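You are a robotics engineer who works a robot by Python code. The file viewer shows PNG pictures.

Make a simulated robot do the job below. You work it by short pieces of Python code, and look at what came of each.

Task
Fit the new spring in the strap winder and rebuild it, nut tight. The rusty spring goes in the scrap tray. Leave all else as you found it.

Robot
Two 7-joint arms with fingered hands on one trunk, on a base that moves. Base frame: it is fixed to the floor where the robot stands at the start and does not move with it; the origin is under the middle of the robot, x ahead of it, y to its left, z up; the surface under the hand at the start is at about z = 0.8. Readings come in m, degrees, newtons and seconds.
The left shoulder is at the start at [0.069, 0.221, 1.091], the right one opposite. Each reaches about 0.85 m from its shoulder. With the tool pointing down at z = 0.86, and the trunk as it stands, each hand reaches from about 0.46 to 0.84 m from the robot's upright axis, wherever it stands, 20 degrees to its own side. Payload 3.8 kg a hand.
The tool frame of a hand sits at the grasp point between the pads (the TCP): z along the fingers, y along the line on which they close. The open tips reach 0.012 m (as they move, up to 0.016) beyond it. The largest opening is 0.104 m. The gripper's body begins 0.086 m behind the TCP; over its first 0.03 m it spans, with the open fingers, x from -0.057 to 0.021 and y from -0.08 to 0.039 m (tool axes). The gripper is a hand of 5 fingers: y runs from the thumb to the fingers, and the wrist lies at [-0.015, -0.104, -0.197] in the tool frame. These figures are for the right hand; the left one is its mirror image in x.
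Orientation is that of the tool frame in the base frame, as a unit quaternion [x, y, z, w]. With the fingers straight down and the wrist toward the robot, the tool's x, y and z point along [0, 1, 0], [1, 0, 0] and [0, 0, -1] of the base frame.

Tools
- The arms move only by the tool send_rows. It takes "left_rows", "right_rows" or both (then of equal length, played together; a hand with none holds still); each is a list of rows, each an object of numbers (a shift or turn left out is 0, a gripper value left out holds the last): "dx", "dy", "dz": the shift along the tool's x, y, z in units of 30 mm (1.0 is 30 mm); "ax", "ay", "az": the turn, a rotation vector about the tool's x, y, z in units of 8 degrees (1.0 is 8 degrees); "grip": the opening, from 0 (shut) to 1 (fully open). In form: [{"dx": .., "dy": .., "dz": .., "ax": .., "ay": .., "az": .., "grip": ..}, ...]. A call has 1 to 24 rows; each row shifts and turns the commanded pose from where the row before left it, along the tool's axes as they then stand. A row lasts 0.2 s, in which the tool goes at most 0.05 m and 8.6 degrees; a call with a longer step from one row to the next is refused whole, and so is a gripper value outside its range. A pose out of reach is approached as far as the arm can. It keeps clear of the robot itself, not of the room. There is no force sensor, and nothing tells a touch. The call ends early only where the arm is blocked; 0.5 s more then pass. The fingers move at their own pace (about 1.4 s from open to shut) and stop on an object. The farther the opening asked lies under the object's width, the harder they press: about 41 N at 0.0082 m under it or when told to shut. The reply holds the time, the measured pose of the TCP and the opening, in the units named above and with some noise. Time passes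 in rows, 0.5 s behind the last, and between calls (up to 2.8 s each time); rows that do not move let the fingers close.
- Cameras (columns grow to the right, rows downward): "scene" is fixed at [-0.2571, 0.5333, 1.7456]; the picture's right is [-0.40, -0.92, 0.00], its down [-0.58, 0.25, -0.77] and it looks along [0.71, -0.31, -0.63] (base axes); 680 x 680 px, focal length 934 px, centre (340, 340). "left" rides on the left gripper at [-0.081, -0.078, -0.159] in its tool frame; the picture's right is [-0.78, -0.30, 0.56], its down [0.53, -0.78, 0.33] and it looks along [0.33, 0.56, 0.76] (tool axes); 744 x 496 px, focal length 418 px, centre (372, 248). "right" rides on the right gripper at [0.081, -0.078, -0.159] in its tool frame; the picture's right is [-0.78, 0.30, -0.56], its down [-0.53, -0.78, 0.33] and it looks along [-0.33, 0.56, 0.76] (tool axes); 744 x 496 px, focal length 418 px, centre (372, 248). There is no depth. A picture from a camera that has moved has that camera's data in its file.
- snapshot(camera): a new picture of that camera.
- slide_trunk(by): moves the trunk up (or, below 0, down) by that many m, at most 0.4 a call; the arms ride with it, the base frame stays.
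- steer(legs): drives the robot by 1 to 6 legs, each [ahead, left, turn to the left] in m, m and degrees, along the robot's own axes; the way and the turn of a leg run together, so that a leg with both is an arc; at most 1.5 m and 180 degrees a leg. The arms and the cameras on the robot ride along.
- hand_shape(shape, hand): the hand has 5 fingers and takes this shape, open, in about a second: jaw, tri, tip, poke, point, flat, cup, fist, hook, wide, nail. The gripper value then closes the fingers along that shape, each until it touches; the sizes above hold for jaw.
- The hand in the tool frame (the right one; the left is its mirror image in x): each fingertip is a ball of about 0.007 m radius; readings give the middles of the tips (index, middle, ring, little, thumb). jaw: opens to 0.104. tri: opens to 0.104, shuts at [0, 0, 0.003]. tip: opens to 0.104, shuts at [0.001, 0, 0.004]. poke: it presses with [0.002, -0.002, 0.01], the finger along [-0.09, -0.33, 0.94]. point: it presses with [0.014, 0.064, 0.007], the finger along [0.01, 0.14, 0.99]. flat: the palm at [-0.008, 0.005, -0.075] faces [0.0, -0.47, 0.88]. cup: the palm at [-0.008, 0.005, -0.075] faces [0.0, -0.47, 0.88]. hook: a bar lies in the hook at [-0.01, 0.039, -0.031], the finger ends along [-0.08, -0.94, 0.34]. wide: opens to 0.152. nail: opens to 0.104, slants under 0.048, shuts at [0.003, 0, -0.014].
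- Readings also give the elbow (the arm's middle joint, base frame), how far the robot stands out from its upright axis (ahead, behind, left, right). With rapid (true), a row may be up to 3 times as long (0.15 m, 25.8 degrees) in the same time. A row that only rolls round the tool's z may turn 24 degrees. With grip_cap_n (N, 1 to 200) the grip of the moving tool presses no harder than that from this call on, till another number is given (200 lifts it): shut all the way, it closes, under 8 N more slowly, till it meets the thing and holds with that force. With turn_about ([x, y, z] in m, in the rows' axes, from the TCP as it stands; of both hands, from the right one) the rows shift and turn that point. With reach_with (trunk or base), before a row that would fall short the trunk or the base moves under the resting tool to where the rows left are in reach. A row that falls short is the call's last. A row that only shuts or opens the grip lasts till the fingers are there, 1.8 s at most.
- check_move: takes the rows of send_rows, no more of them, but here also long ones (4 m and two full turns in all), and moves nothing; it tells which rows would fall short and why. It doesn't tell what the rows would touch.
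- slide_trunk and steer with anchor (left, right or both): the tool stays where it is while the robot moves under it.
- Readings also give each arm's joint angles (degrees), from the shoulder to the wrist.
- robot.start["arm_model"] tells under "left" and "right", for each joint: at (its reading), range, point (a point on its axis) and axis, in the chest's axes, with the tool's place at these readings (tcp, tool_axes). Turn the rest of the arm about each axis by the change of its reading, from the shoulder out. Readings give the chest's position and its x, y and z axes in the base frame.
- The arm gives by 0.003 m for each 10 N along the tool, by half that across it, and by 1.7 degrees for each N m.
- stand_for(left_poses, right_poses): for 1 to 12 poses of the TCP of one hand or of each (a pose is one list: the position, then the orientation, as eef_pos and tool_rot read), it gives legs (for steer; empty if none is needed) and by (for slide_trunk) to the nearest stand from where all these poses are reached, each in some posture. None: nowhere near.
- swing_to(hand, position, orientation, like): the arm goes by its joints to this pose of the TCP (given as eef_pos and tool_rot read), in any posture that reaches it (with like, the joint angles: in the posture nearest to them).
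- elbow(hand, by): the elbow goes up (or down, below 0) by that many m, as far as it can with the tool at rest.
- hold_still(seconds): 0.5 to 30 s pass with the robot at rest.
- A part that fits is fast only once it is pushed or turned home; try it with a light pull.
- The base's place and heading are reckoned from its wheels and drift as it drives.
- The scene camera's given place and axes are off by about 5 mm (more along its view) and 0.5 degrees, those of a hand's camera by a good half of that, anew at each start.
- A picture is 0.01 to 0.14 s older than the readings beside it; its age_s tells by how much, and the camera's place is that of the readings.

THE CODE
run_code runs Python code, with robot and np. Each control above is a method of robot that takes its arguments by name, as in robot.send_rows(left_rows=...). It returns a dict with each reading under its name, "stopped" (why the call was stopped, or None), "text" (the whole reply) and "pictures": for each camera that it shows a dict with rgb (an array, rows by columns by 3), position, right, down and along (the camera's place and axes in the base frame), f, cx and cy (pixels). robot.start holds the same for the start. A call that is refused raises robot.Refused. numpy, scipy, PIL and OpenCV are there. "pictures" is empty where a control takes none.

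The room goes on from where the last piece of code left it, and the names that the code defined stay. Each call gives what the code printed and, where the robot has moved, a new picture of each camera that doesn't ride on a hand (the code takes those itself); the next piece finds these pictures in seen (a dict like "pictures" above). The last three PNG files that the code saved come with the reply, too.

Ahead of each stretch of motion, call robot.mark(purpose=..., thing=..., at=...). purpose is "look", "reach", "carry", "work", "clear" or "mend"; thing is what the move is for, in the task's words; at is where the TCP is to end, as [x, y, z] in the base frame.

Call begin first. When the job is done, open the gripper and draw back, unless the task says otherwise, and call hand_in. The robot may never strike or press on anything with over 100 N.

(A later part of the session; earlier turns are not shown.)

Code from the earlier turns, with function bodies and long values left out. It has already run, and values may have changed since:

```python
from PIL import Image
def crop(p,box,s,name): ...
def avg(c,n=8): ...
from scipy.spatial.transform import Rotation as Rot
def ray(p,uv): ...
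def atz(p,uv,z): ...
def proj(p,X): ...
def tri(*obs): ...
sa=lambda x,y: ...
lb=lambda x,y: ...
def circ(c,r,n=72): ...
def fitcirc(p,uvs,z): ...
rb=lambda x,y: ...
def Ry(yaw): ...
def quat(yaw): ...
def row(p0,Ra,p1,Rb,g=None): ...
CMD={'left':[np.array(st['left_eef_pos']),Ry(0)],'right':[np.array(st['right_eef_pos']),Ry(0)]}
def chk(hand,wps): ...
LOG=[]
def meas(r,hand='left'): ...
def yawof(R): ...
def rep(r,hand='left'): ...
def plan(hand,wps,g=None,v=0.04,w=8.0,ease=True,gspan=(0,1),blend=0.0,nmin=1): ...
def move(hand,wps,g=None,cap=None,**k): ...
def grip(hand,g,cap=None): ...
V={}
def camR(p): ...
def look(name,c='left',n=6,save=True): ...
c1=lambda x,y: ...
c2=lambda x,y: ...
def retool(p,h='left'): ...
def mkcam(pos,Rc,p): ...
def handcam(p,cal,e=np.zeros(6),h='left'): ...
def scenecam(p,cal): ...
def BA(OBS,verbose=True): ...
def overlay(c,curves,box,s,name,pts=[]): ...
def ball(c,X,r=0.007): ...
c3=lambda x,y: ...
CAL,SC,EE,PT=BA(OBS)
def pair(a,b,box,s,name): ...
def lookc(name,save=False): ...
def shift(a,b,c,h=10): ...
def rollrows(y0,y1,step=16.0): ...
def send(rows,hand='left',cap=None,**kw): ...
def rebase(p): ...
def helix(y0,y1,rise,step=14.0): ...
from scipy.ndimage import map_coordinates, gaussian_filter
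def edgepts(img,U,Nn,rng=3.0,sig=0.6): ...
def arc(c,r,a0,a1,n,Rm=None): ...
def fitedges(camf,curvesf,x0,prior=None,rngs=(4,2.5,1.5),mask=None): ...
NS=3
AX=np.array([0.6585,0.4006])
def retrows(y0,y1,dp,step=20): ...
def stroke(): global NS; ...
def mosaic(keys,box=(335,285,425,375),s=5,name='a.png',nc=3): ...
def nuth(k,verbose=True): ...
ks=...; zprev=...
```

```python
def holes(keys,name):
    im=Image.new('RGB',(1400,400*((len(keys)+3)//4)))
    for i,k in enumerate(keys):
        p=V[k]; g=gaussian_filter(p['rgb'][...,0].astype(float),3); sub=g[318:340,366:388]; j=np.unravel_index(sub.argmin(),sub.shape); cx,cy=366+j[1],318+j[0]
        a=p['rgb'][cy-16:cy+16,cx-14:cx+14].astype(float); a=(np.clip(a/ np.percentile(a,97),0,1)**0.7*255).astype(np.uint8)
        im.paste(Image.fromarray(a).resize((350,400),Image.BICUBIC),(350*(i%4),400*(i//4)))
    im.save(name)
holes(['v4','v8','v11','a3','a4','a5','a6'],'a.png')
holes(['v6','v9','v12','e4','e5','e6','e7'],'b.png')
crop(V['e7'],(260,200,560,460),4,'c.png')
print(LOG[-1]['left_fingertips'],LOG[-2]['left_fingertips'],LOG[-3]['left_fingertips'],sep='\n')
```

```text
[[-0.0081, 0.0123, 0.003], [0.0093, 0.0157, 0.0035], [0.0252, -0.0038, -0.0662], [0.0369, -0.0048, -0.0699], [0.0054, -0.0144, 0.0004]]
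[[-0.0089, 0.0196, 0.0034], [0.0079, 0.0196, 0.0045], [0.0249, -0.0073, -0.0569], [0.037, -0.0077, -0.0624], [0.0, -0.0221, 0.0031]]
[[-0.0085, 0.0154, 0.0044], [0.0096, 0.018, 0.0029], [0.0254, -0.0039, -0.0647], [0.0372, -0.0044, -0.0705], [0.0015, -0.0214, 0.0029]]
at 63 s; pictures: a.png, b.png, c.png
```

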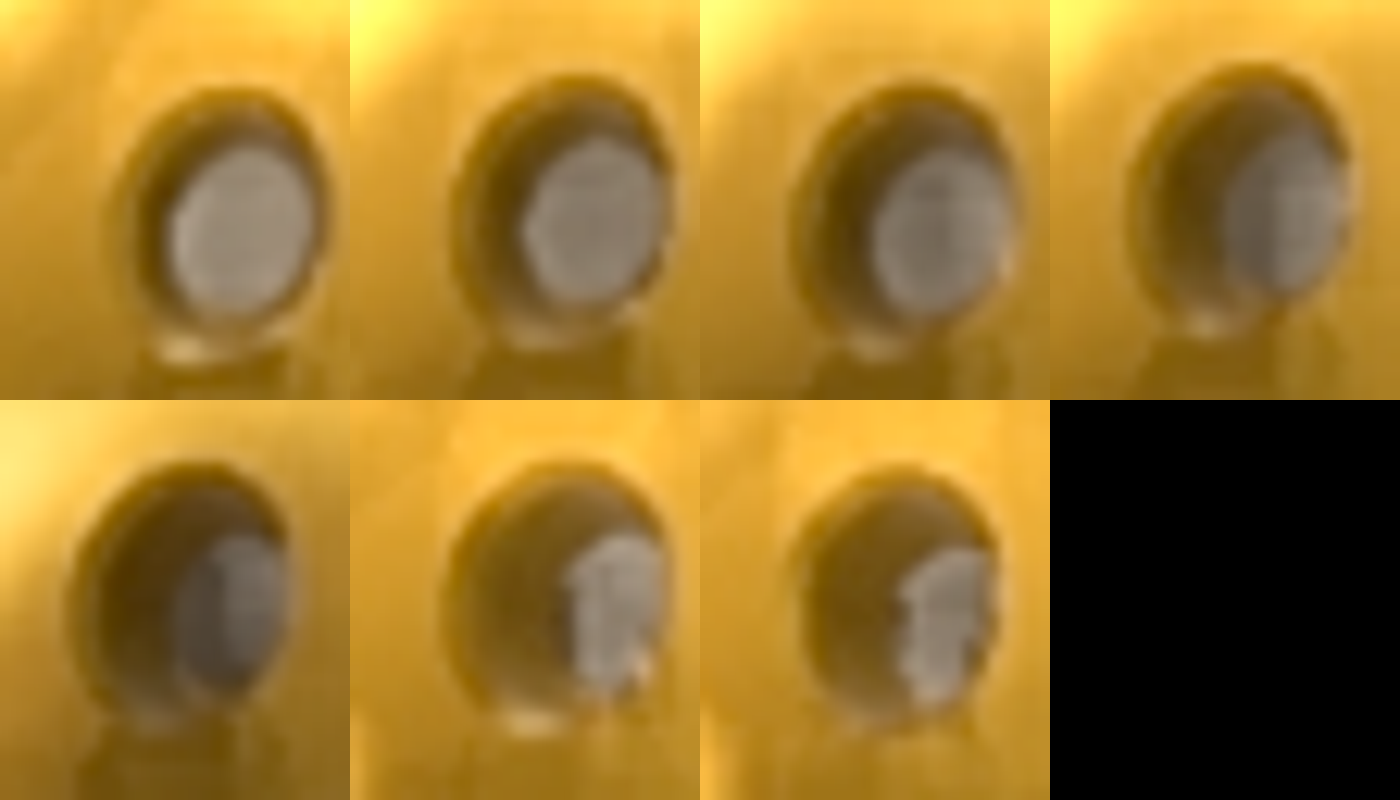

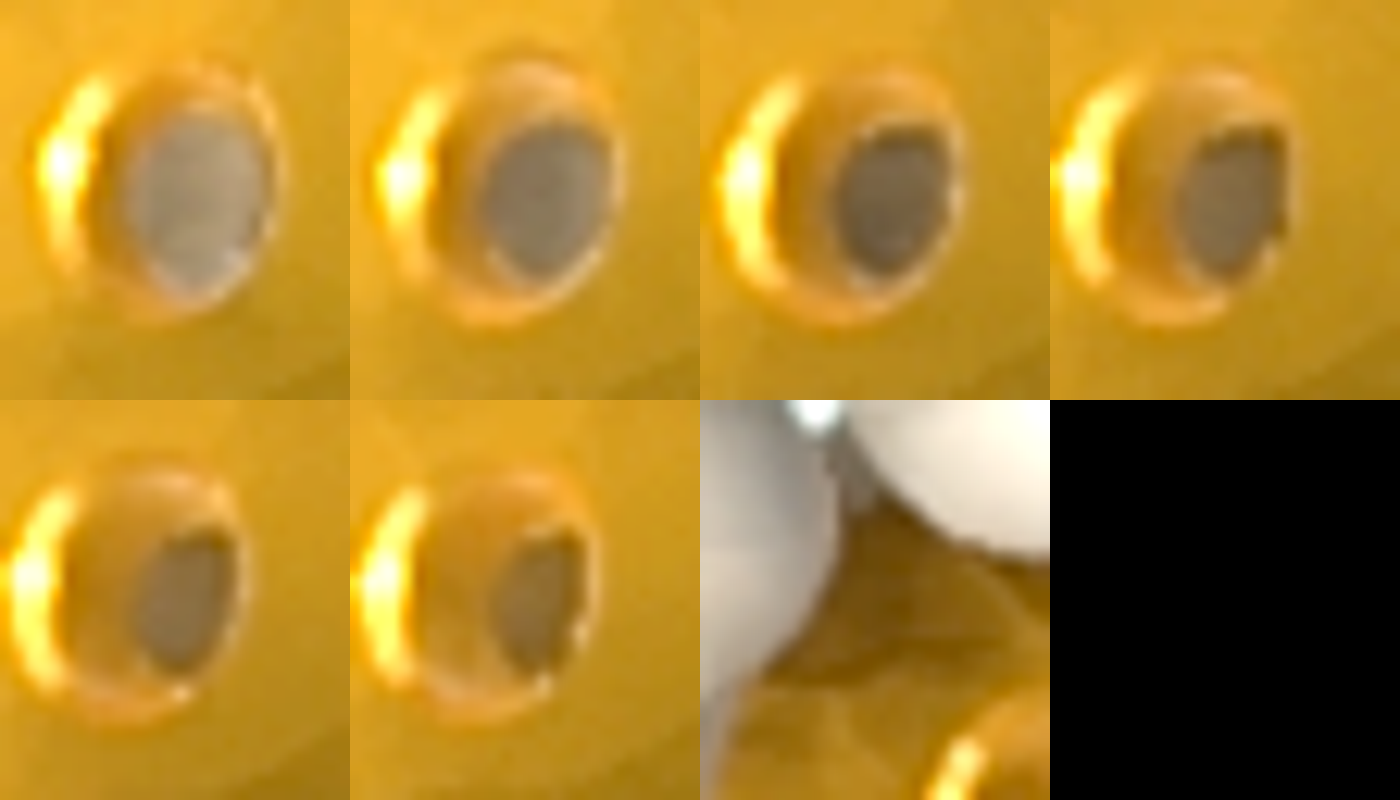

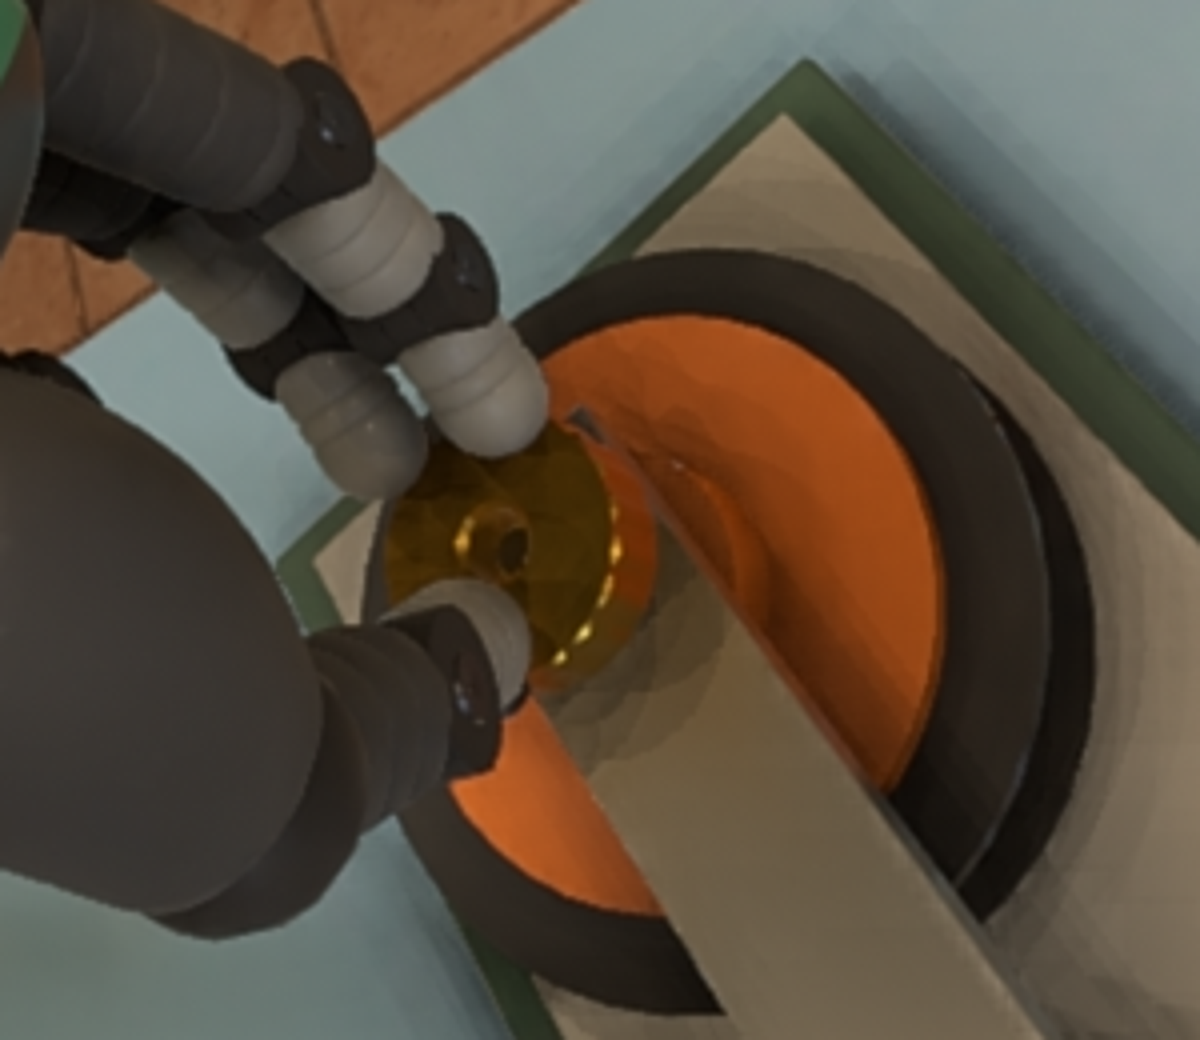

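```python
robot.mark(purpose='mend',thing='nut',at=[*AX,0.887])
print(CMD['left'][0])
r=send([dict(grip=0.47)]+retrows(108,-62,[0,0,0.8875-CMD['left'][0][2]]))
print(r['text'])
p=lookc('v13')
c=handcam(dict(p,tp=(p['tp_raw']+np.array(r['left_eef_pos']))/2),CAL); tips=np.array(r['left_fingertips'])[[0,1,4]]@p['tR'].T+p['tp_raw']
overlay(c,[circ(PT['nut']+[0,0,0.0042],0.016),circ(PT['nut']+[0,0,-0.0068],0.016),circ([*AX,0.8495],0.04)]+[ball(c,t) for t in tips],(300,220,520,450),5,'a.png',pts=list(PT.values()))
```

```text
[0.6585 0.4006 0.8932]
t 66.5 stop None pos [0.6592 0.3996 0.8908] yaw -62.0 err mm [ 0.7 -1.   3.3] rot err [ 0.03 -0.11  0.02] w 0.0485
t: 66.5
left_eef_pos: [0.6592, 0.3996, 0.8908]
left_tool_rot: [0.97, 0.242, 0.001, 0.0]
left_gripper_width: 0.0485
left_shape: tri
left_fingertips: [[-0.0098, 0.0307, 0.005], [0.0089, 0.0311, 0.0042], [0.026, -0.0065, -0.0552], [0.0366, -0.0083, -0.0618], [-0.0004, -0.0326, 0.0025]]
left_joint angles: [89.5, 33.4, -29.6, 23.5, 73.0, -92.1, -78.5]
left_elbow: [0.3195, 0.3676, 1.0598]
right_eef_pos: [0.4734, -0.0653, 0.9718]
right_tool_rot: [0.707, 0.707, -0.001, -0.001]
right_gripper_width: 0.1036
right_shape: jaw
right_fingertips: [[0.0065, 0.058, 0.0033], [-0.0107, 0.0585, 0.004], [-0.028, 0.0589, -0.0002], [-0.0432, 0.0563, -0.0184], [-0.0003, -0.0589, 0.0018]]
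right_joint angles: [87.9, 37.7, -62.0, 125.0, -126.4, 104.6, -107.6]
right_elbow: [0.3123, -0.3806, 1.045]
left joints allow a turn about the tool's z of: [0.0, -170.0]
trunk travel left (down, up): [-0.175, 0.281]
robot x, y, heading: [-0.0004, 0.0009, -0.3]
stands out: [0.724, 0.33, 0.559, 0.444]
chest position: [0.0299, 0.0001, 1.0988]
chest axes: [[0.9784, 0.0, -0.2066], [0.0, 1.0, 0.0001], [0.2066, 0.0, 0.9784]]
v13 cam-derived tool [0.6591 0.3996 0.8911] yaw -61.98
at 67 s; pictures: scene, a.png
```

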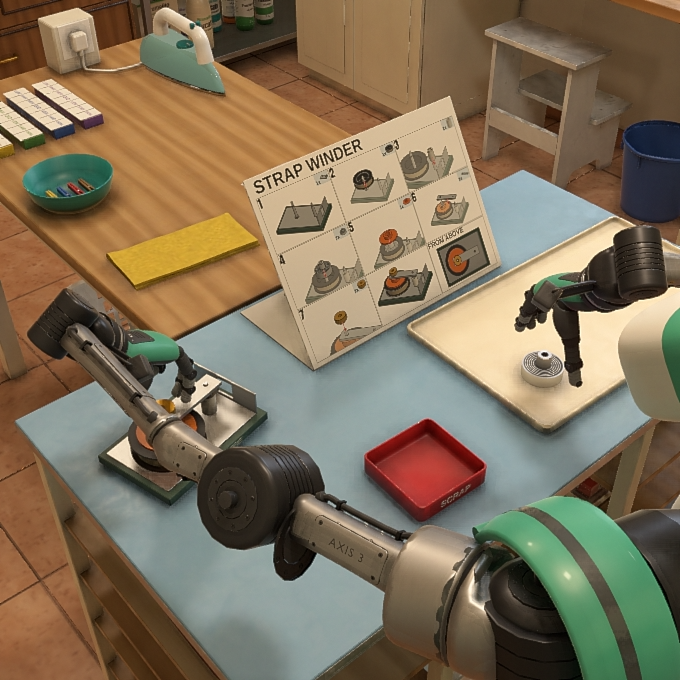

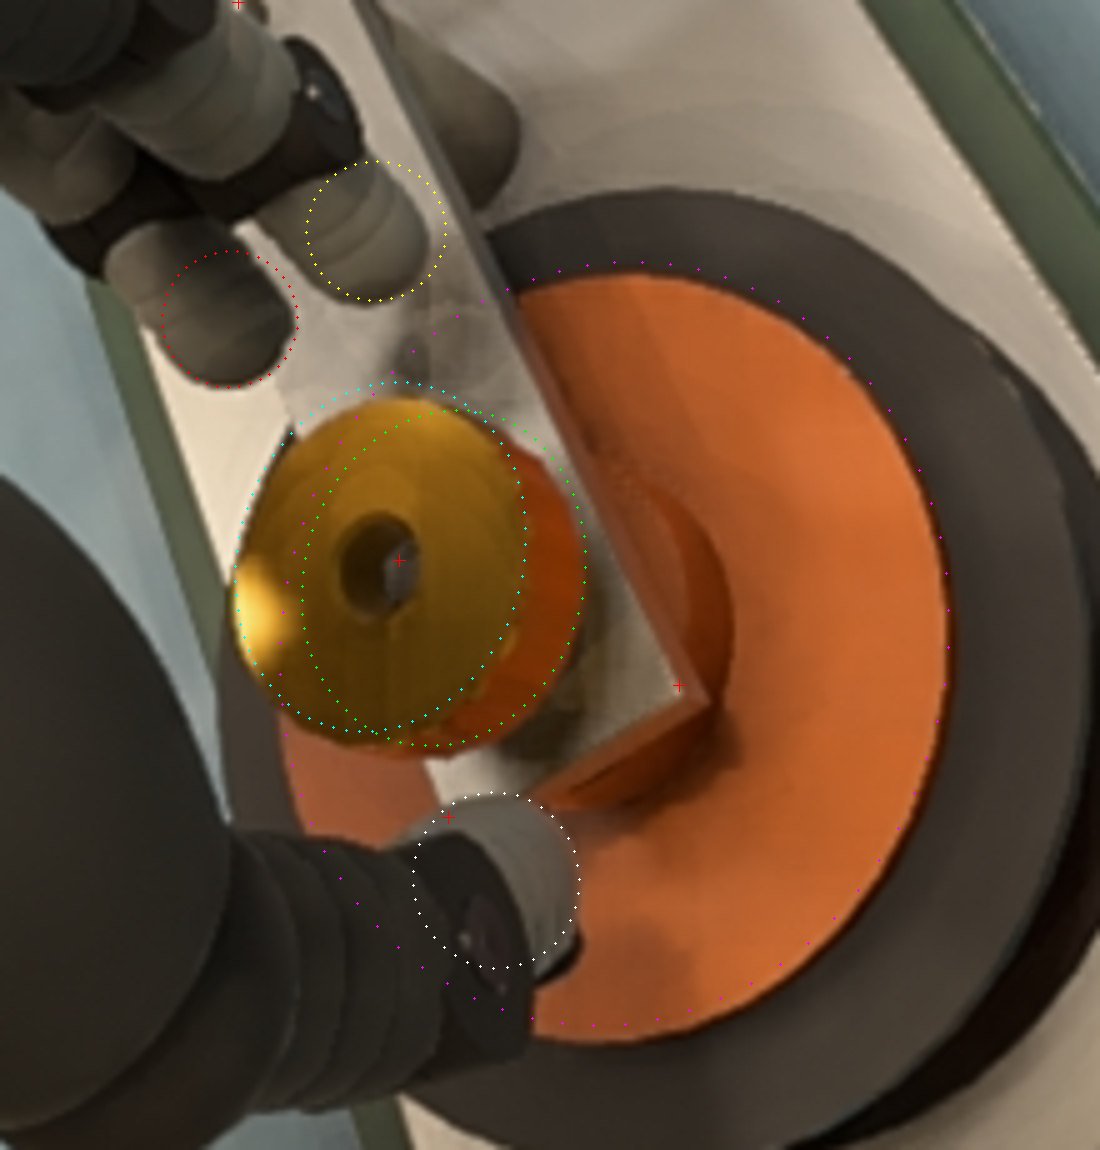

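```python
def est(p): return (p['tp_raw']+np.array(p['r']['left_eef_pos']))/2
def nuth(k,verbose=True):
    p=V[k]; y=yawof(p['tR']); c=handcam(p,CAL)
    xc,e,n=fitedges(lambda x:c,lambda x:[arc([x[0],x[1],0.8495],0.04,y-170,y-10,80)],[*AX],rngs=(7,3,1.5))
    g=p['rgb'].astype(float); y0,y1,x0,x1=318,342,352,380
    sub=g[y0:y1,x0:x1,0]-g[y0:y1,x0:x1,2]; i=np.unravel_index(gaussian_filter(sub,1).argmax(),sub.shape)
    w=np.clip(sub-0.6*sub[i],0,None); yy,xx=np.mgrid[y0:y1,x0:x1]; w*=(np.hypot(yy-y0-i[0],xx-x0-i[1])<6)
    uv=np.array([(w*xx).sum(),(w*yy).sum()])/w.sum()+0.5
    X=np.r_[xc,0]+p['tR']@np.array([0.0045,0,0])
    zs=np.arange(0.87,0.93,0.00005); U=proj(c,np.c_[np.tile(X[:2],(len(zs),1)),zs]); z=zs[np.abs(U[:,0]-uv[0]).argmin()]
    if verbose: print(k,uv.round(1),xc,'nut z',round(z,4))
    return z
def bite_turn(pfree,z0,rise=0.003,cap=25,y0=-62,y1=108):
    global NS
    rebase(est(pfree))
    rows,_=plan('left',[([*AX,z0],y0)],g=0.36)
    r=send(rows+[dict(grip=0.)]+helix(y0,y1,rise,17),cap=cap); NS+=1
    print(r['left_fingertips']); return lookc(f'e{NS}')
robot.mark(purpose='work',thing='nut',at=[*AX,0.89])
p=bite_turn(V['v13'],0.8867); nuth('e6'); nuth(f'e{NS}')
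mosaic(['e6',f'e{NS}'],box=(325,275,435,385),s=6)
```

```text
t 70.6 stop None pos [0.6597 0.3999 0.8881] yaw 107.9 err mm [ 1.2 -0.7 -1.6] rot err [ 0.26 -0.19 -0.05] w 0.0223
[[-0.0102, 0.0165, 0.0035], [0.0091, 0.0177, 0.0038], [0.0251, -0.0049, -0.0664], [0.037, -0.0063, -0.0703], [0.0025, -0.0201, 0.0023]]
e8 cam-derived tool [0.659  0.4012 0.888 ] yaw 107.78
e6 [365.6 331.8] [0.6569 0.3992] nut z 0.8893
e8 [358.8 329.2] [0.657 0.4  ] nut z 0.8912
at 71 s; pictures: scene, a.png
```

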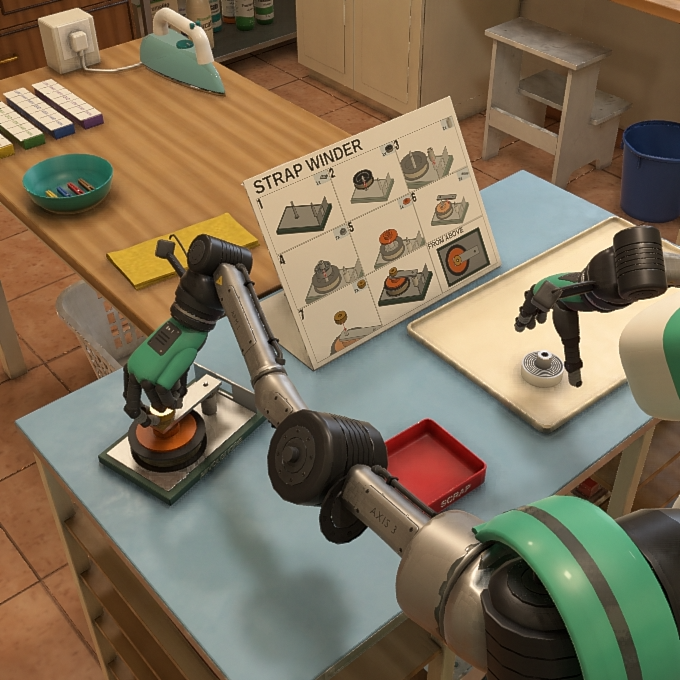

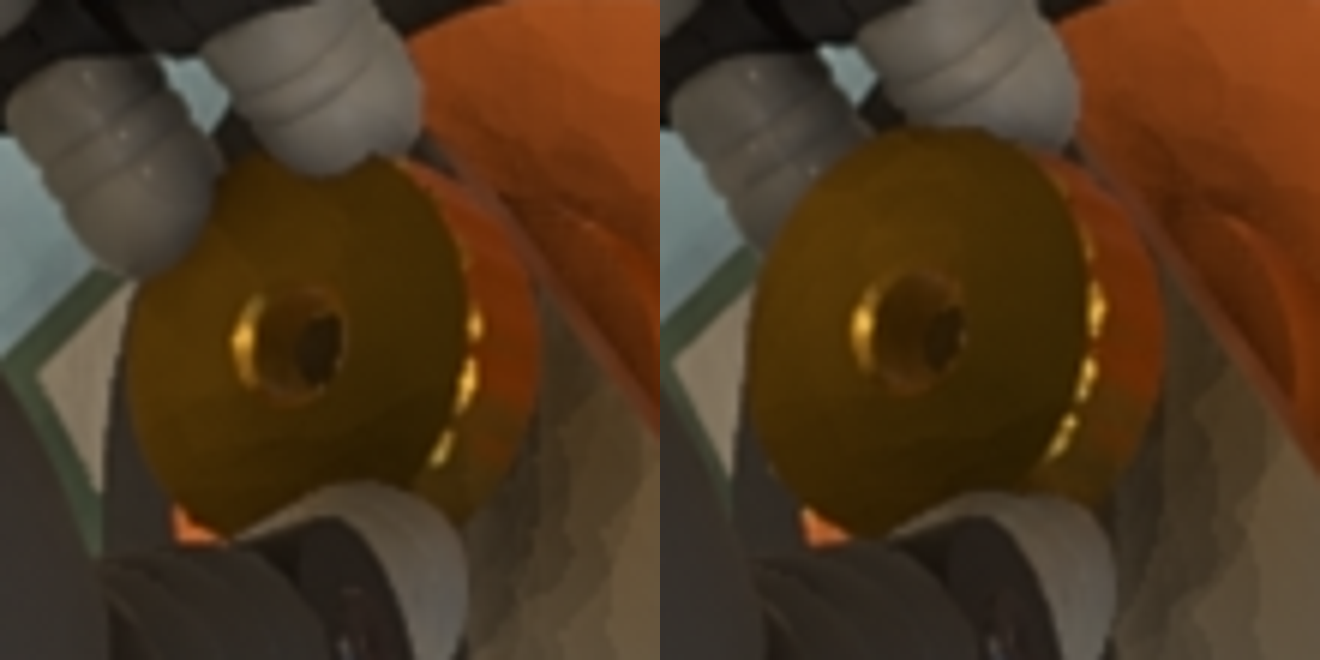

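```python
def back(y0=108,y1=-62,dz=-0.0028):
    r=send([dict(grip=0.45)]+retrows(y0,y1,[0,0,dz])); return lookc(f'f{NS}')
zprev=nuth('e8'); ks=['e8']
for i in range(3):
    pf=back()
    p=bite_turn(pf,zprev-0.0045,0.0035); ks.append(f'e{NS}')
    z=nuth(f'e{NS}'); d=z-zprev; print('stroke',NS,'rise mm',round(d*1000,1))
    if d>0.0017 or d<-0.0005: break
    zprev=(z+zprev+0.00063)/2
mosaic(ks,box=(325,275,435,385),s=5,nc=2)
```

```text
e8 [358.8 329.2] [0.657 0.4  ] nut z 0.8912
t 74.1 stop None pos [0.6575 0.4015 0.8865] yaw -62.1 err mm [-1.   0.9 -0.4] rot err [-0.08 -0.14 -0.12] w 0.0469
f8 cam-derived tool [0.6589 0.4008 0.8862] yaw -62.18
t 77.6 stop None pos [0.6564 0.3996 0.8895] yaw 108.2 err mm [-2.1 -1.  -0.7] rot err [ 0.24 -0.08  0.17] w 0.0215
[[-0.0091, 0.0182, 0.0035], [0.0079, 0.0164, 0.0037], [0.0247, -0.0042, -0.0648], [0.0361, -0.0059, -0.071], [0.002, -0.0199, 0.002]]
e9 cam-derived tool [0.6567 0.3989 0.8897] yaw 108.19
e9 [365.4 324.9] [0.6586 0.3993] nut z 0.8913
stroke 9 rise mm 0.0
t 81.3 stop None pos [0.6575 0.4004 0.8891] yaw -62.1 err mm [-1.  -0.2  1.7] rot err [-0.25  0.06 -0.09] w 0.0467
f9 cam-derived tool [0.6591 0.4014 0.8887] yaw -62.19
t 85.4 stop None pos [0.6591 0.4008 0.89  ] yaw 108.2 err mm [ 0.6  0.2 -0.6] rot err [-0.08 -0.24  0.19] w 0.0205
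[[-0.0077, 0.0181, 0.004], [0.0089, 0.0182, 0.0038], [0.026, -0.0045, -0.0662], [0.0365, -0.0055, -0.07], [0.0018, -0.021, 0.0028]]
e10 cam-derived tool [0.6601 0.3997 0.8893] yaw 108.09
e10 [358.2 326.8] [0.6575 0.3988] nut z 0.8935
stroke 10 rise mm 1.9
at 85 s; pictures: scene, a.png
```

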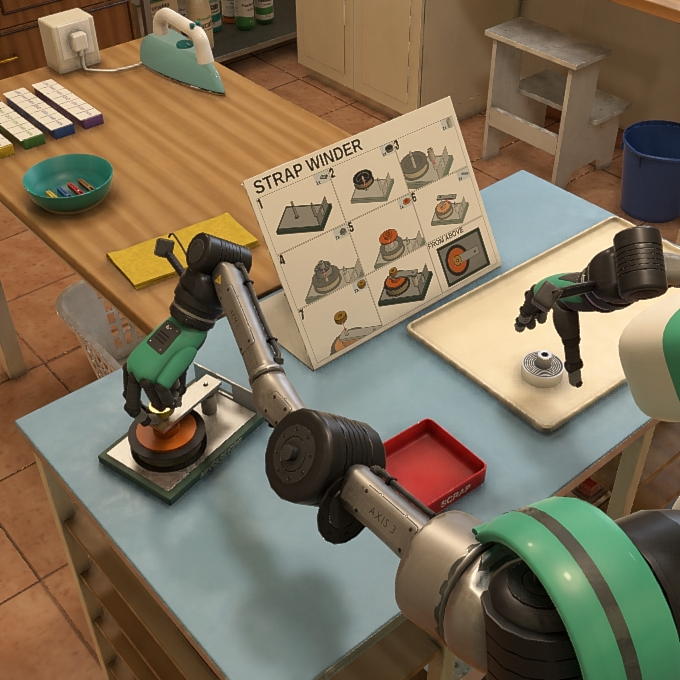

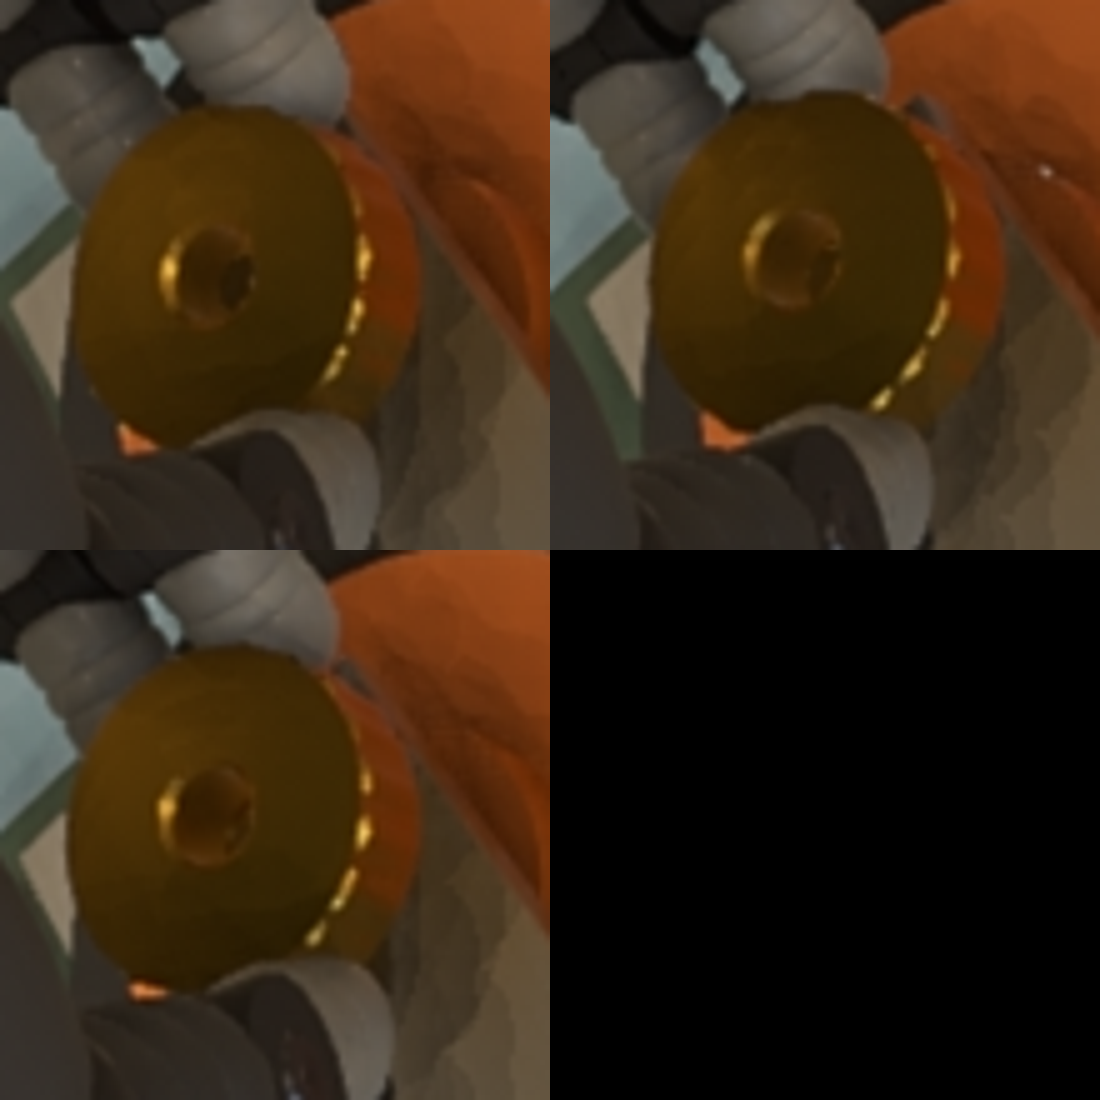

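```python
r=send([dict(dz=-0.05),dict(dz=-0.05)])
p=lookc('t10'); nuth('e10'); nuth('t10')
mosaic(['e10','t10'],box=(300,230,520,440),s=3.2,nc=2)
```

```text
t 85.9 stop None pos [0.6582 0.4006 0.8912] yaw 108.2 err mm [-0.3  0.  -2.4] rot err [-0.08 -0.24  0.19] w 0.0205
t10 cam-derived tool [0.6581 0.4002 0.8923] yaw 108.09
e10 [358.2 326.8] [0.6575 0.3988] nut z 0.8935
t10 [359.2 326.6] [0.6578 0.3981] nut z 0.8968
at 86 s; pictures: scene, a.png
```

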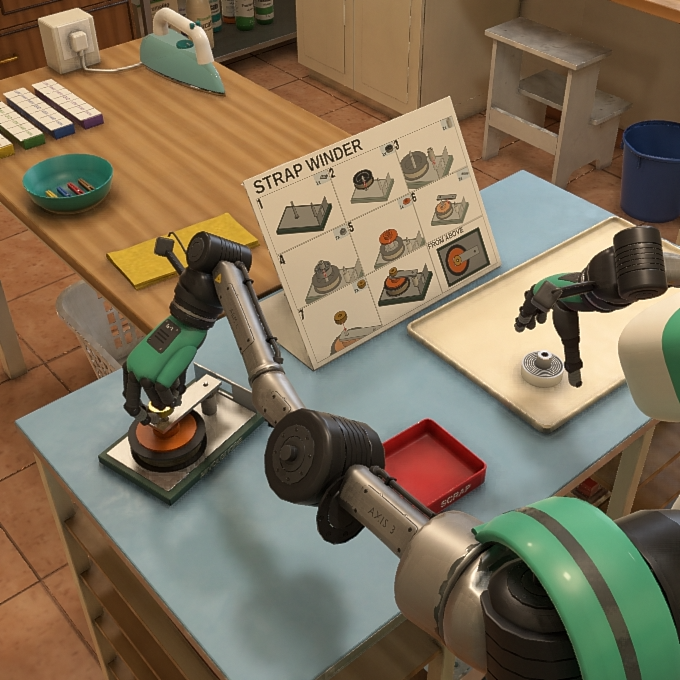

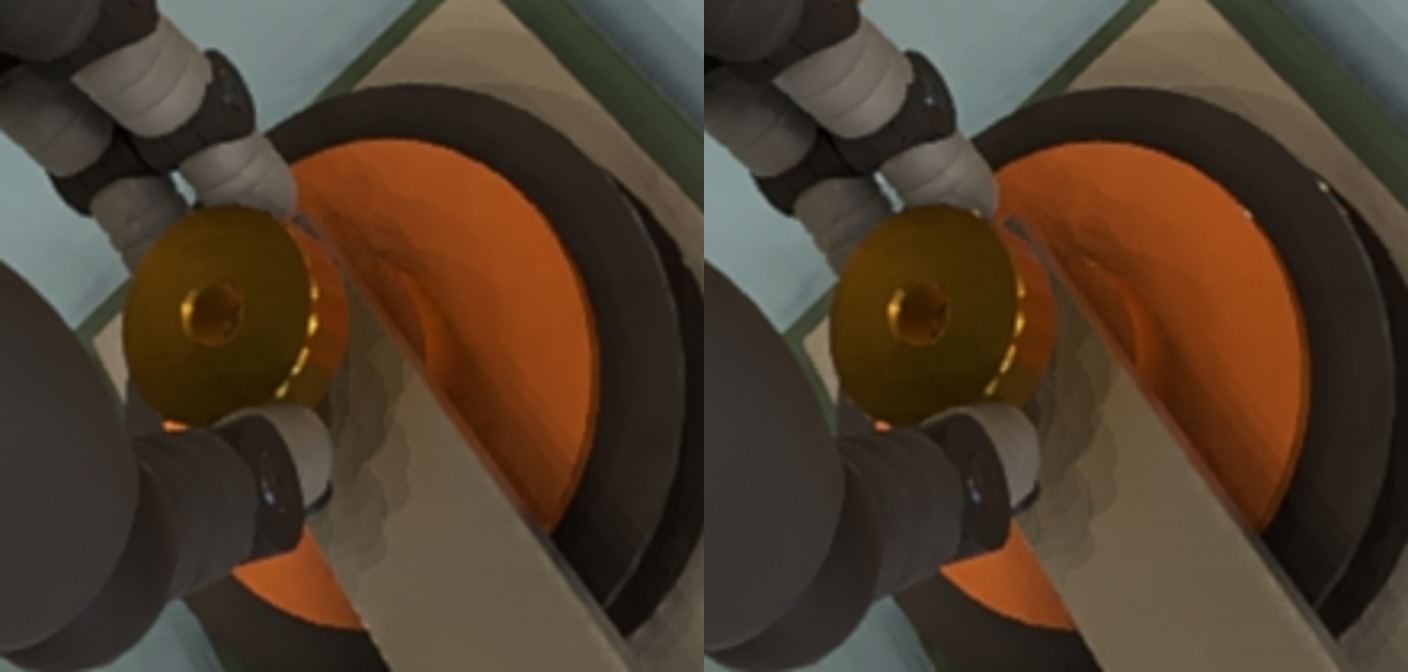

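```python
print(shift(V['e10'],V['t10'],[(442,205),(329,335),(359,327),(398,330),(486,345),(440,275)],7))
print(shift(V['e9'],V['e10'],[(442,205),(329,335),(365,325),(486,345)],7))
c=handcam(V['e10'],CAL)
for X in [PT['plNL'],PT['plNR'],np.r_[AX,0.893]]: print(proj(c,X),proj(c,X-[0,0,0.003])-proj(c,X))
```

```text
[[-0.3799999952316284, 3.0899999141693115], [1.7200000286102295, 0.7200000286102295], [0.9200000166893005, -0.05000000074505806], [0.9100000262260437, -0.4399999976158142], [2.140000104904175, 1.899999976158142], [2.1600000858306885, 0.949999988079071]]
[[-4.75, 2.369999885559082], [-2.700000047683716, 0.05000000074505806], [-7.139999866485596, 1.649999976158142], [-5.090000152587891, 0.6700000166893005]]
[450.3841 218.5219] [1.8664 1.7659]
[329.2188 333.1462] [2.6537 0.7533]
[368.1265 325.8261] [3.6313 1.2479]
at 86 s; pictures: none, as the robot has not moved
```

```python
p=lookc('t10b'); nuth('t10b')
print(shift(V['e10'],V['t10b'],[(450,218),(329,335),(359,327),(398,330),(486,345),(440,275)],7))
print([ (r['t']) for r in LOG[-6:]], p['age_s'])
mosaic(['e10','t10b'],box=(300,190,520,440),s=3.2,nc=2)
```

```text
t10b cam-derived tool [0.6581 0.4002 0.8923] yaw 108.09
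t10b [359.2 326.6] [0.6578 0.398 ] nut z 0.8968
[[1.899999976158142, 0.8500000238418579], [1.6799999475479126, 0.75], [0.9200000166893005, -0.05000000074505806], [0.9100000262260437, -0.4399999976158142], [2.200000047683716, 2.4100000858306885], [2.2200000286102295, 0.9599999785423279]]
[70.6, 74.1, 77.6, 81.3, 85.4, 85.9] 0.093
at 86 s; pictures: a.png
```

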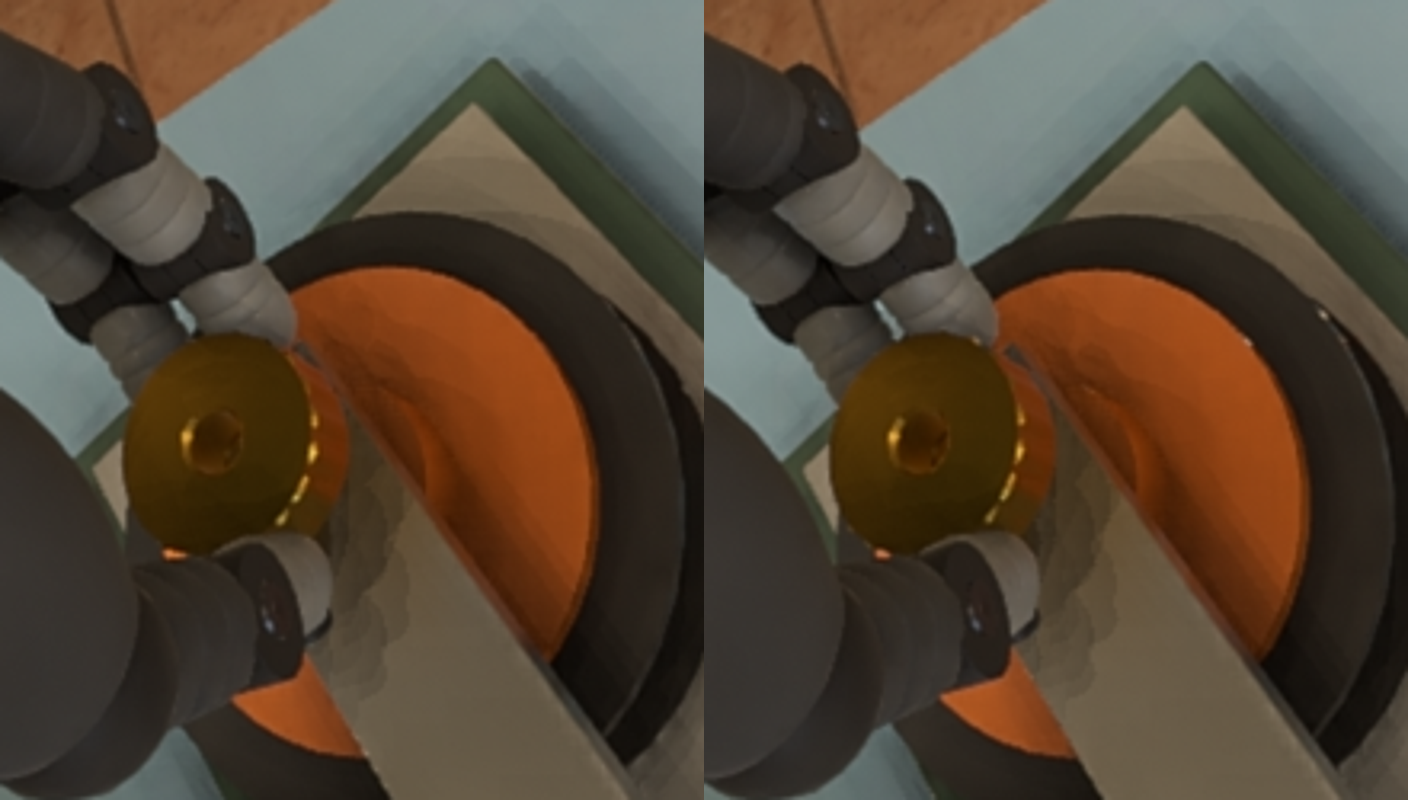

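```python
for r in LOG[-2:]: print(r['text'][:700],'\n...',r['text'][-500:],'\n')
keys=set()
for r in LOG: keys|=set(r.keys())
print(keys)
```

```text
t: 85.4
left_eef_pos: [0.6591, 0.4008, 0.89]
left_tool_rot: [-0.158, 0.987, -0.001, 0.002]
left_gripper_width: 0.0205
left_shape: tri
left_fingertips: [[-0.0077, 0.0181, 0.004], [0.0089, 0.0182, 0.0038], [0.026, -0.0045, -0.0662], [0.0365, -0.0055, -0.07], [0.0018, -0.021, 0.0028]]
left_joint angles: [87.7, 17.4, -35.8, 31.9, 2.6, -111.1, 99.9]
left_elbow: [0.3495, 0.2896, 1.0477]
right_eef_pos: [0.4728, -0.0647, 0.971]
right_tool_rot: [0.707, 0.707, -0.001, -0.001]
right_gripper_width: 0.1036
right_shape: jaw
right_fingertips: [[0.0065, 0.058, 0.0033], [-0.0107, 0.0585, 0.004], [-0.028, 0.0589, -0.0002], [-0.0432, 0.0563, -0.0184], [-0.0003, -0.0589, 0.0018]]
right_joint angles: [87.8, 37.7 
... 0589, -0.0002], [-0.0432, 0.0563, -0.0184], [-0.0003, -0.0589, 0.0018]]
right_joint angles: [87.8, 37.7, -62.0, 124.9, -126.5, 104.5, -107.6]
right_elbow: [0.3126, -0.3806, 1.0453]
left joints allow a turn about the tool's z of: [170.0, 0.0]
trunk travel left (down, up): [-0.175, 0.281]
robot x, y, heading: [-0.0004, 0.001, -0.3]
stands out: [0.722, 0.33, 0.454, 0.444]
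chest position: [0.0294, -0.0007, 1.0995]
chest axes: [[0.9787, 0.0001, -0.2054], [0.0, 1.0, 0.0002], [0.2054, -0.0002, 0.9787]] 

t: 85.9
left_eef_pos: [0.6582, 0.4006, 0.8912]
left_tool_rot: [-0.158, 0.987, -0.001, 0.002]
left_gripper_width: 0.0205
left_shape: tri
left_fingertips: [[-0.0077, 0.0181, 0.004], [0.0089, 0.0182, 0.0038], [0.026, -0.0045, -0.0662], [0.0365, -0.0055, -0.07], [0.0011, -0.021, 0.0038]]
left_joint angles: [87.6, 17.7, -35.8, 32.7, 2.6, -111.6, 99.8]
left_elbow: [0.35, 0.2906, 1.0476]
right_eef_pos: [0.4732, -0.0648, 0.9707]
right_tool_rot: [0.707, 0.707, -0.001, -0.001]
right_gripper_width: 0.1036
right_shape: jaw
right_fingertips: [[0.0065, 0.058, 0.0033], [-0.0107, 0.0585, 0.004], [-0.028, 0.0589, -0.0002], [-0.0432, 0.0563, -0.0184], [-0.0003, -0.0589, 0.0018]]
right_joint angles: [87.8, 37. 
... 89, -0.0002], [-0.0432, 0.0563, -0.0184], [-0.0003, -0.0589, 0.0018]]
right_joint angles: [87.8, 37.7, -62.0, 124.9, -126.5, 104.5, -107.6]
right_elbow: [0.3126, -0.3806, 1.0453]
left joints allow a turn about the tool's z of: [170.0, 0.0]
trunk travel left (down, up): [-0.175, 0.281]
robot x, y, heading: [-0.0004, 0.001, -0.3]
stands out: [0.722, 0.33, 0.454, 0.444]
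chest position: [0.0299, -0.0007, 1.0994]
chest axes: [[0.9786, -0.0001, -0.206], [0.0002, 1.0, 0.0003], [0.206, -0.0003, 0.9786]] 

{'left_gripper_width', 'trunk travel left (down, up)', 'left_fingertips', 'left_elbow', 'right_eef_pos', 'chest axes', 'right_joint angles', 'right_elbow', 'left_joint angles', 'text', 'right_gripper_width', 'right_shape', 'left_tool_rot', "left joints allow a turn about the tool's z of", 'stands out', 'chest position', 'stopped', 'left_shape', 'robot x, y, heading', 'right_fingertips', 'pictures', 'left_eef_pos', 'right_tool_rot', 't'}
at 86 s; pictures: none, as the robot has not moved
```

```python
r=send([dict(dz=-0.067),dict(dz=-0.067),dict(dz=0.)])
p=lookc('t10c'); nuth('t10c')
print(shift(V['e10'],V['t10c'],[(450,218),(329,335),(359,327),(398,330),(486,345),(440,275)],7))
mosaic(['e10','t10c'],box=(300,190,520,440),s=3.2,nc=2)
```

```text
t 87.0 stop None pos [0.6592 0.4008 0.8971] yaw 107.9 err mm [ 0.7  0.2 -0.5] rot err [-0.11 -0.02 -0.05] w 0.0204
t10c cam-derived tool [0.6585 0.4006 0.8974] yaw 107.90
t10c [361.2 325.4] [0.6566 0.3987] nut z 0.8977
[[3.7899999618530273, 4.630000114440918], [6.429999828338623, 3.0799999237060547], [2.869999885559082, -1.2000000476837158], [3.4000000953674316, -4.0], [4.059999942779541, 0.8500000238418579], [6.610000133514404, 4.96999979019165]]
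at 87 s; pictures: scene, a.png
```

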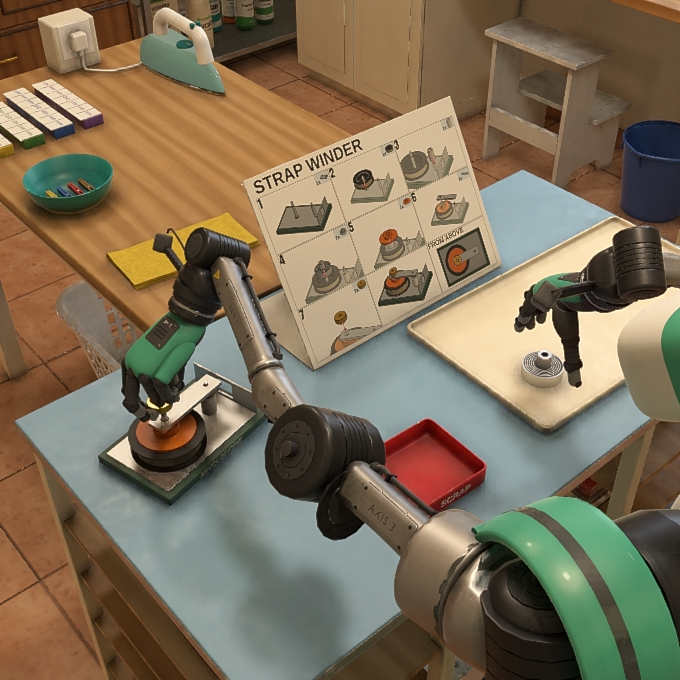

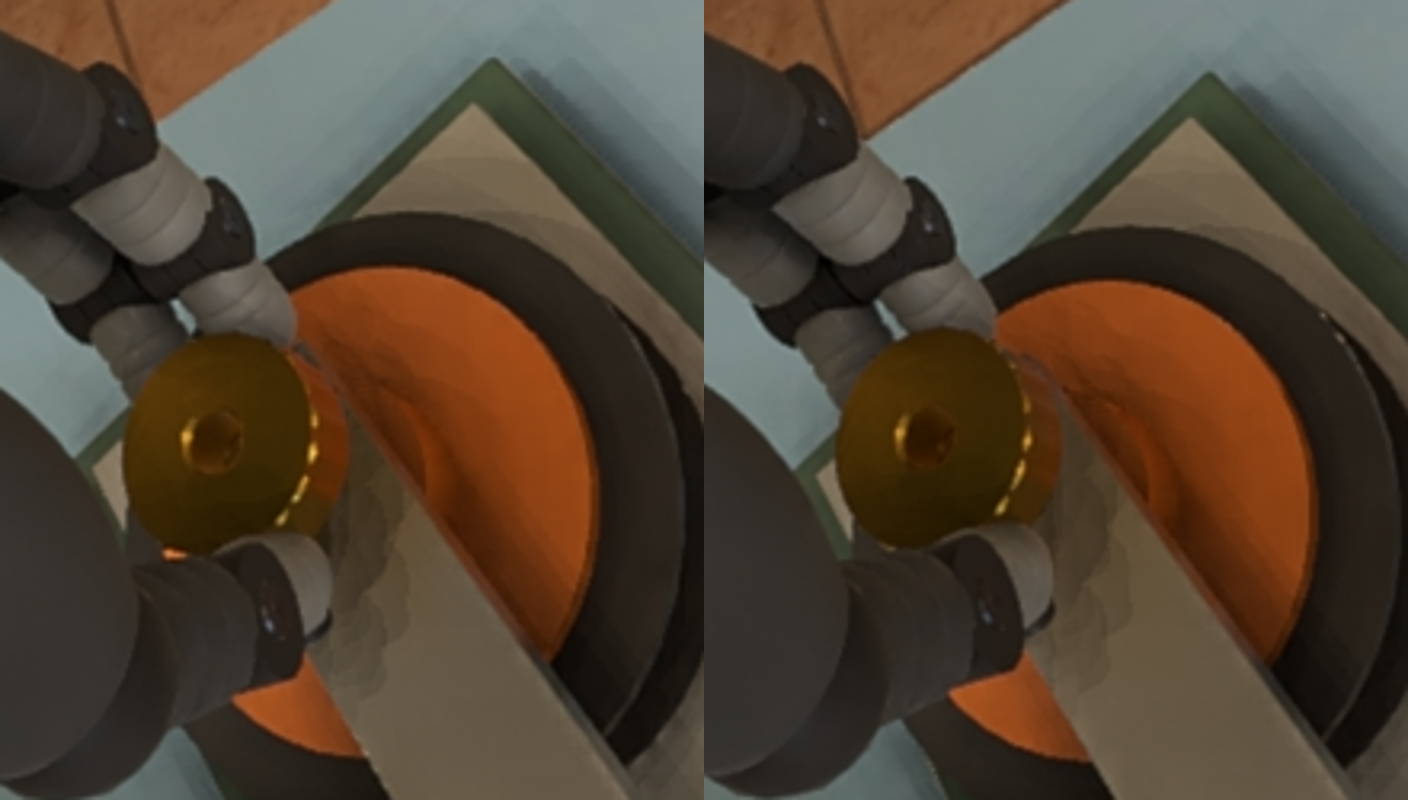

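```python
NUTP=np.array([0.465,0.385])
print(chk('left',[([*AX,0.93],108),([*NUTP,0.90],31),([*NUTP,0.815],31),([0.45,0.27,0.82],31),([0.545,0.305,0.81],31)])['text'][:300])
robot.mark(purpose='carry',thing='nut',at=[*NUTP,0.817])
rows=[dict(dz=-0.2),dict(dz=-0.35),dict(dz=-0.45)]
p0=CMD['left'][0].copy(); CMD['left'][0]=p0+[0,0,0.03]
r2,_=plan('left',[([0.58,0.395,0.935],78),([0.50,0.388,0.90],45),([*NUTP,0.84],31)],blend=1.5)
CMD['left'][0]=p0
r=send(rows+r2); print(r['left_fingertips'])
p=lookc('n1',True)
s=look('s2','scene',save=False); crop(s,(90,345,280,515),5,'a.png')
```

```text
every row is in reach
left fingertips at the last pose, as now bent (base frame): [[0.565, 0.308, 0.806], [0.555, 0.322, 0.806], [0.528, 0.324, 0.876], [0.522, 0.335, 0.881], [0.528, 0.294, 0.807]]
t 90.8 stop None pos [0.4652 0.3825 0.8417] yaw 31.1 err mm [ 0.2 -2.5  1.7] rot err [0.01 0.26 0.08] w 0.0205
[[-0.0077, 0.0181, 0.004], [0.0081, 0.0165, 0.0042], [0.026, -0.0045, -0.0662], [0.0365, -0.0055, -0.07], [0.0, -0.0198, 0.0028]]
n1 cam-derived tool [0.4645 0.3828 0.8412] yaw 30.90
at 91 s; pictures: scene, n1.png, a.png
```

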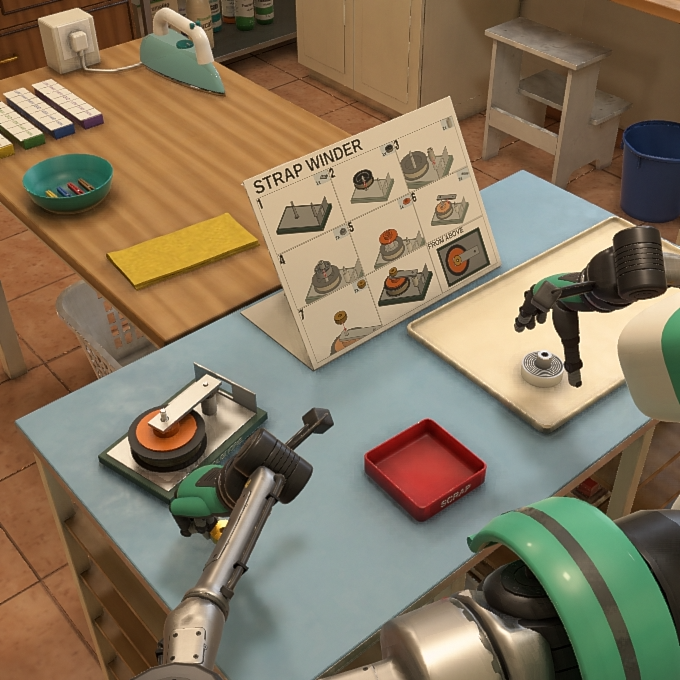

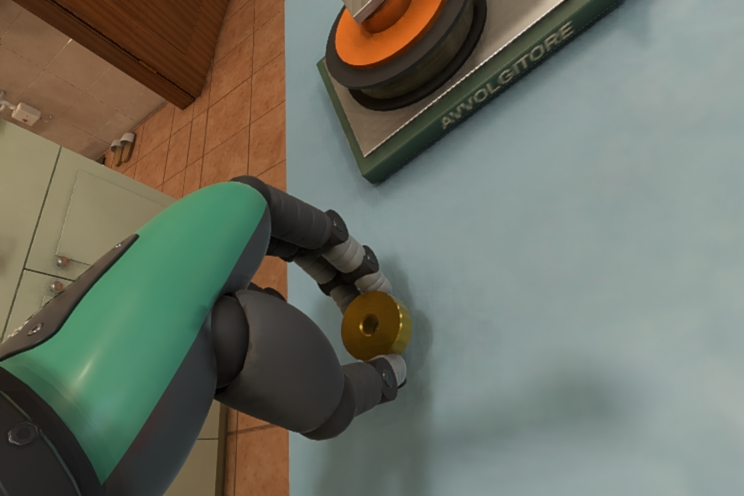

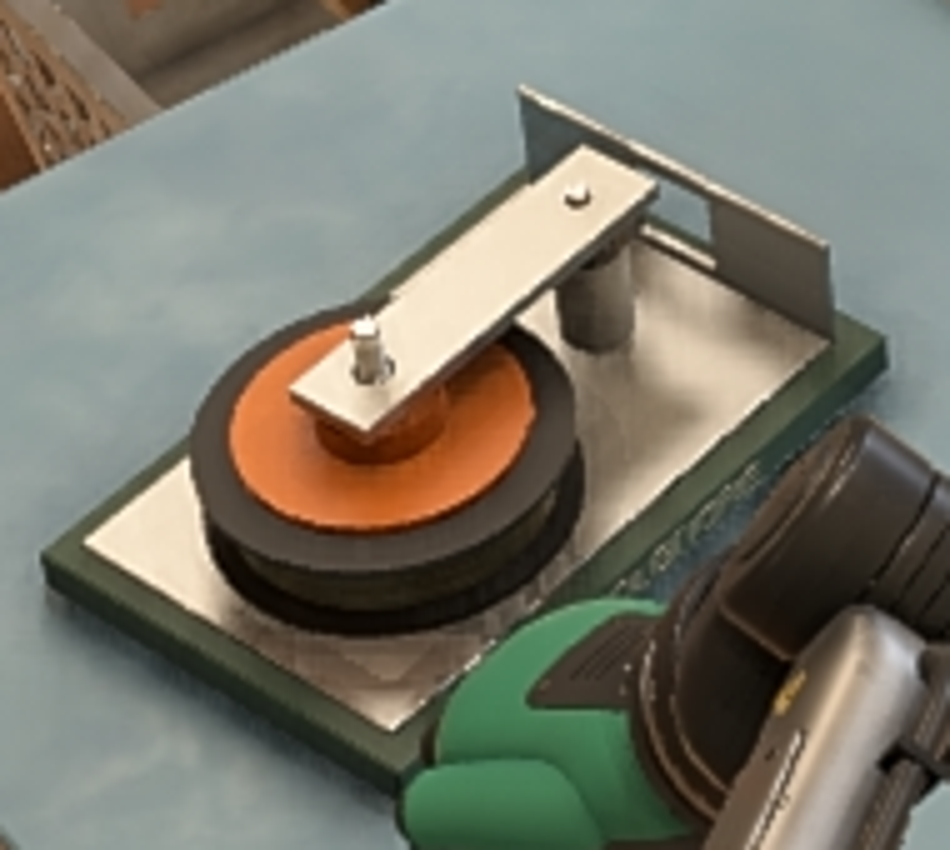

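```python
p=V['n1']; p['tp']=est(p); c=handcam(p,CAL)
crop(p,(300,20,460,200),6,'a.png')
Tc=handcam(dict(p,tp=np.zeros(3),tR=np.eye(3)),CAL)
x,e,n=fitedges(lambda x:Tc,lambda x:[arc(x,0.016,-60,40,30),arc(x,0.016,60,130,20),arc(x,0.016,140,230,30)],[0,0,-0.003],rngs=(4,2.5,1.5)); print(x,e,n)
overlay(Tc,[circ(x,0.016),circ(x+[0,0,0.011],0.016),circ(x,0.005)],(330,280,430,380),9,'b.png')
```

```text
[-0.0013 -0.0005 -0.0048] 0.12038372356698834 [30, 20, 30]
at 91 s; pictures: a.png, b.png
```

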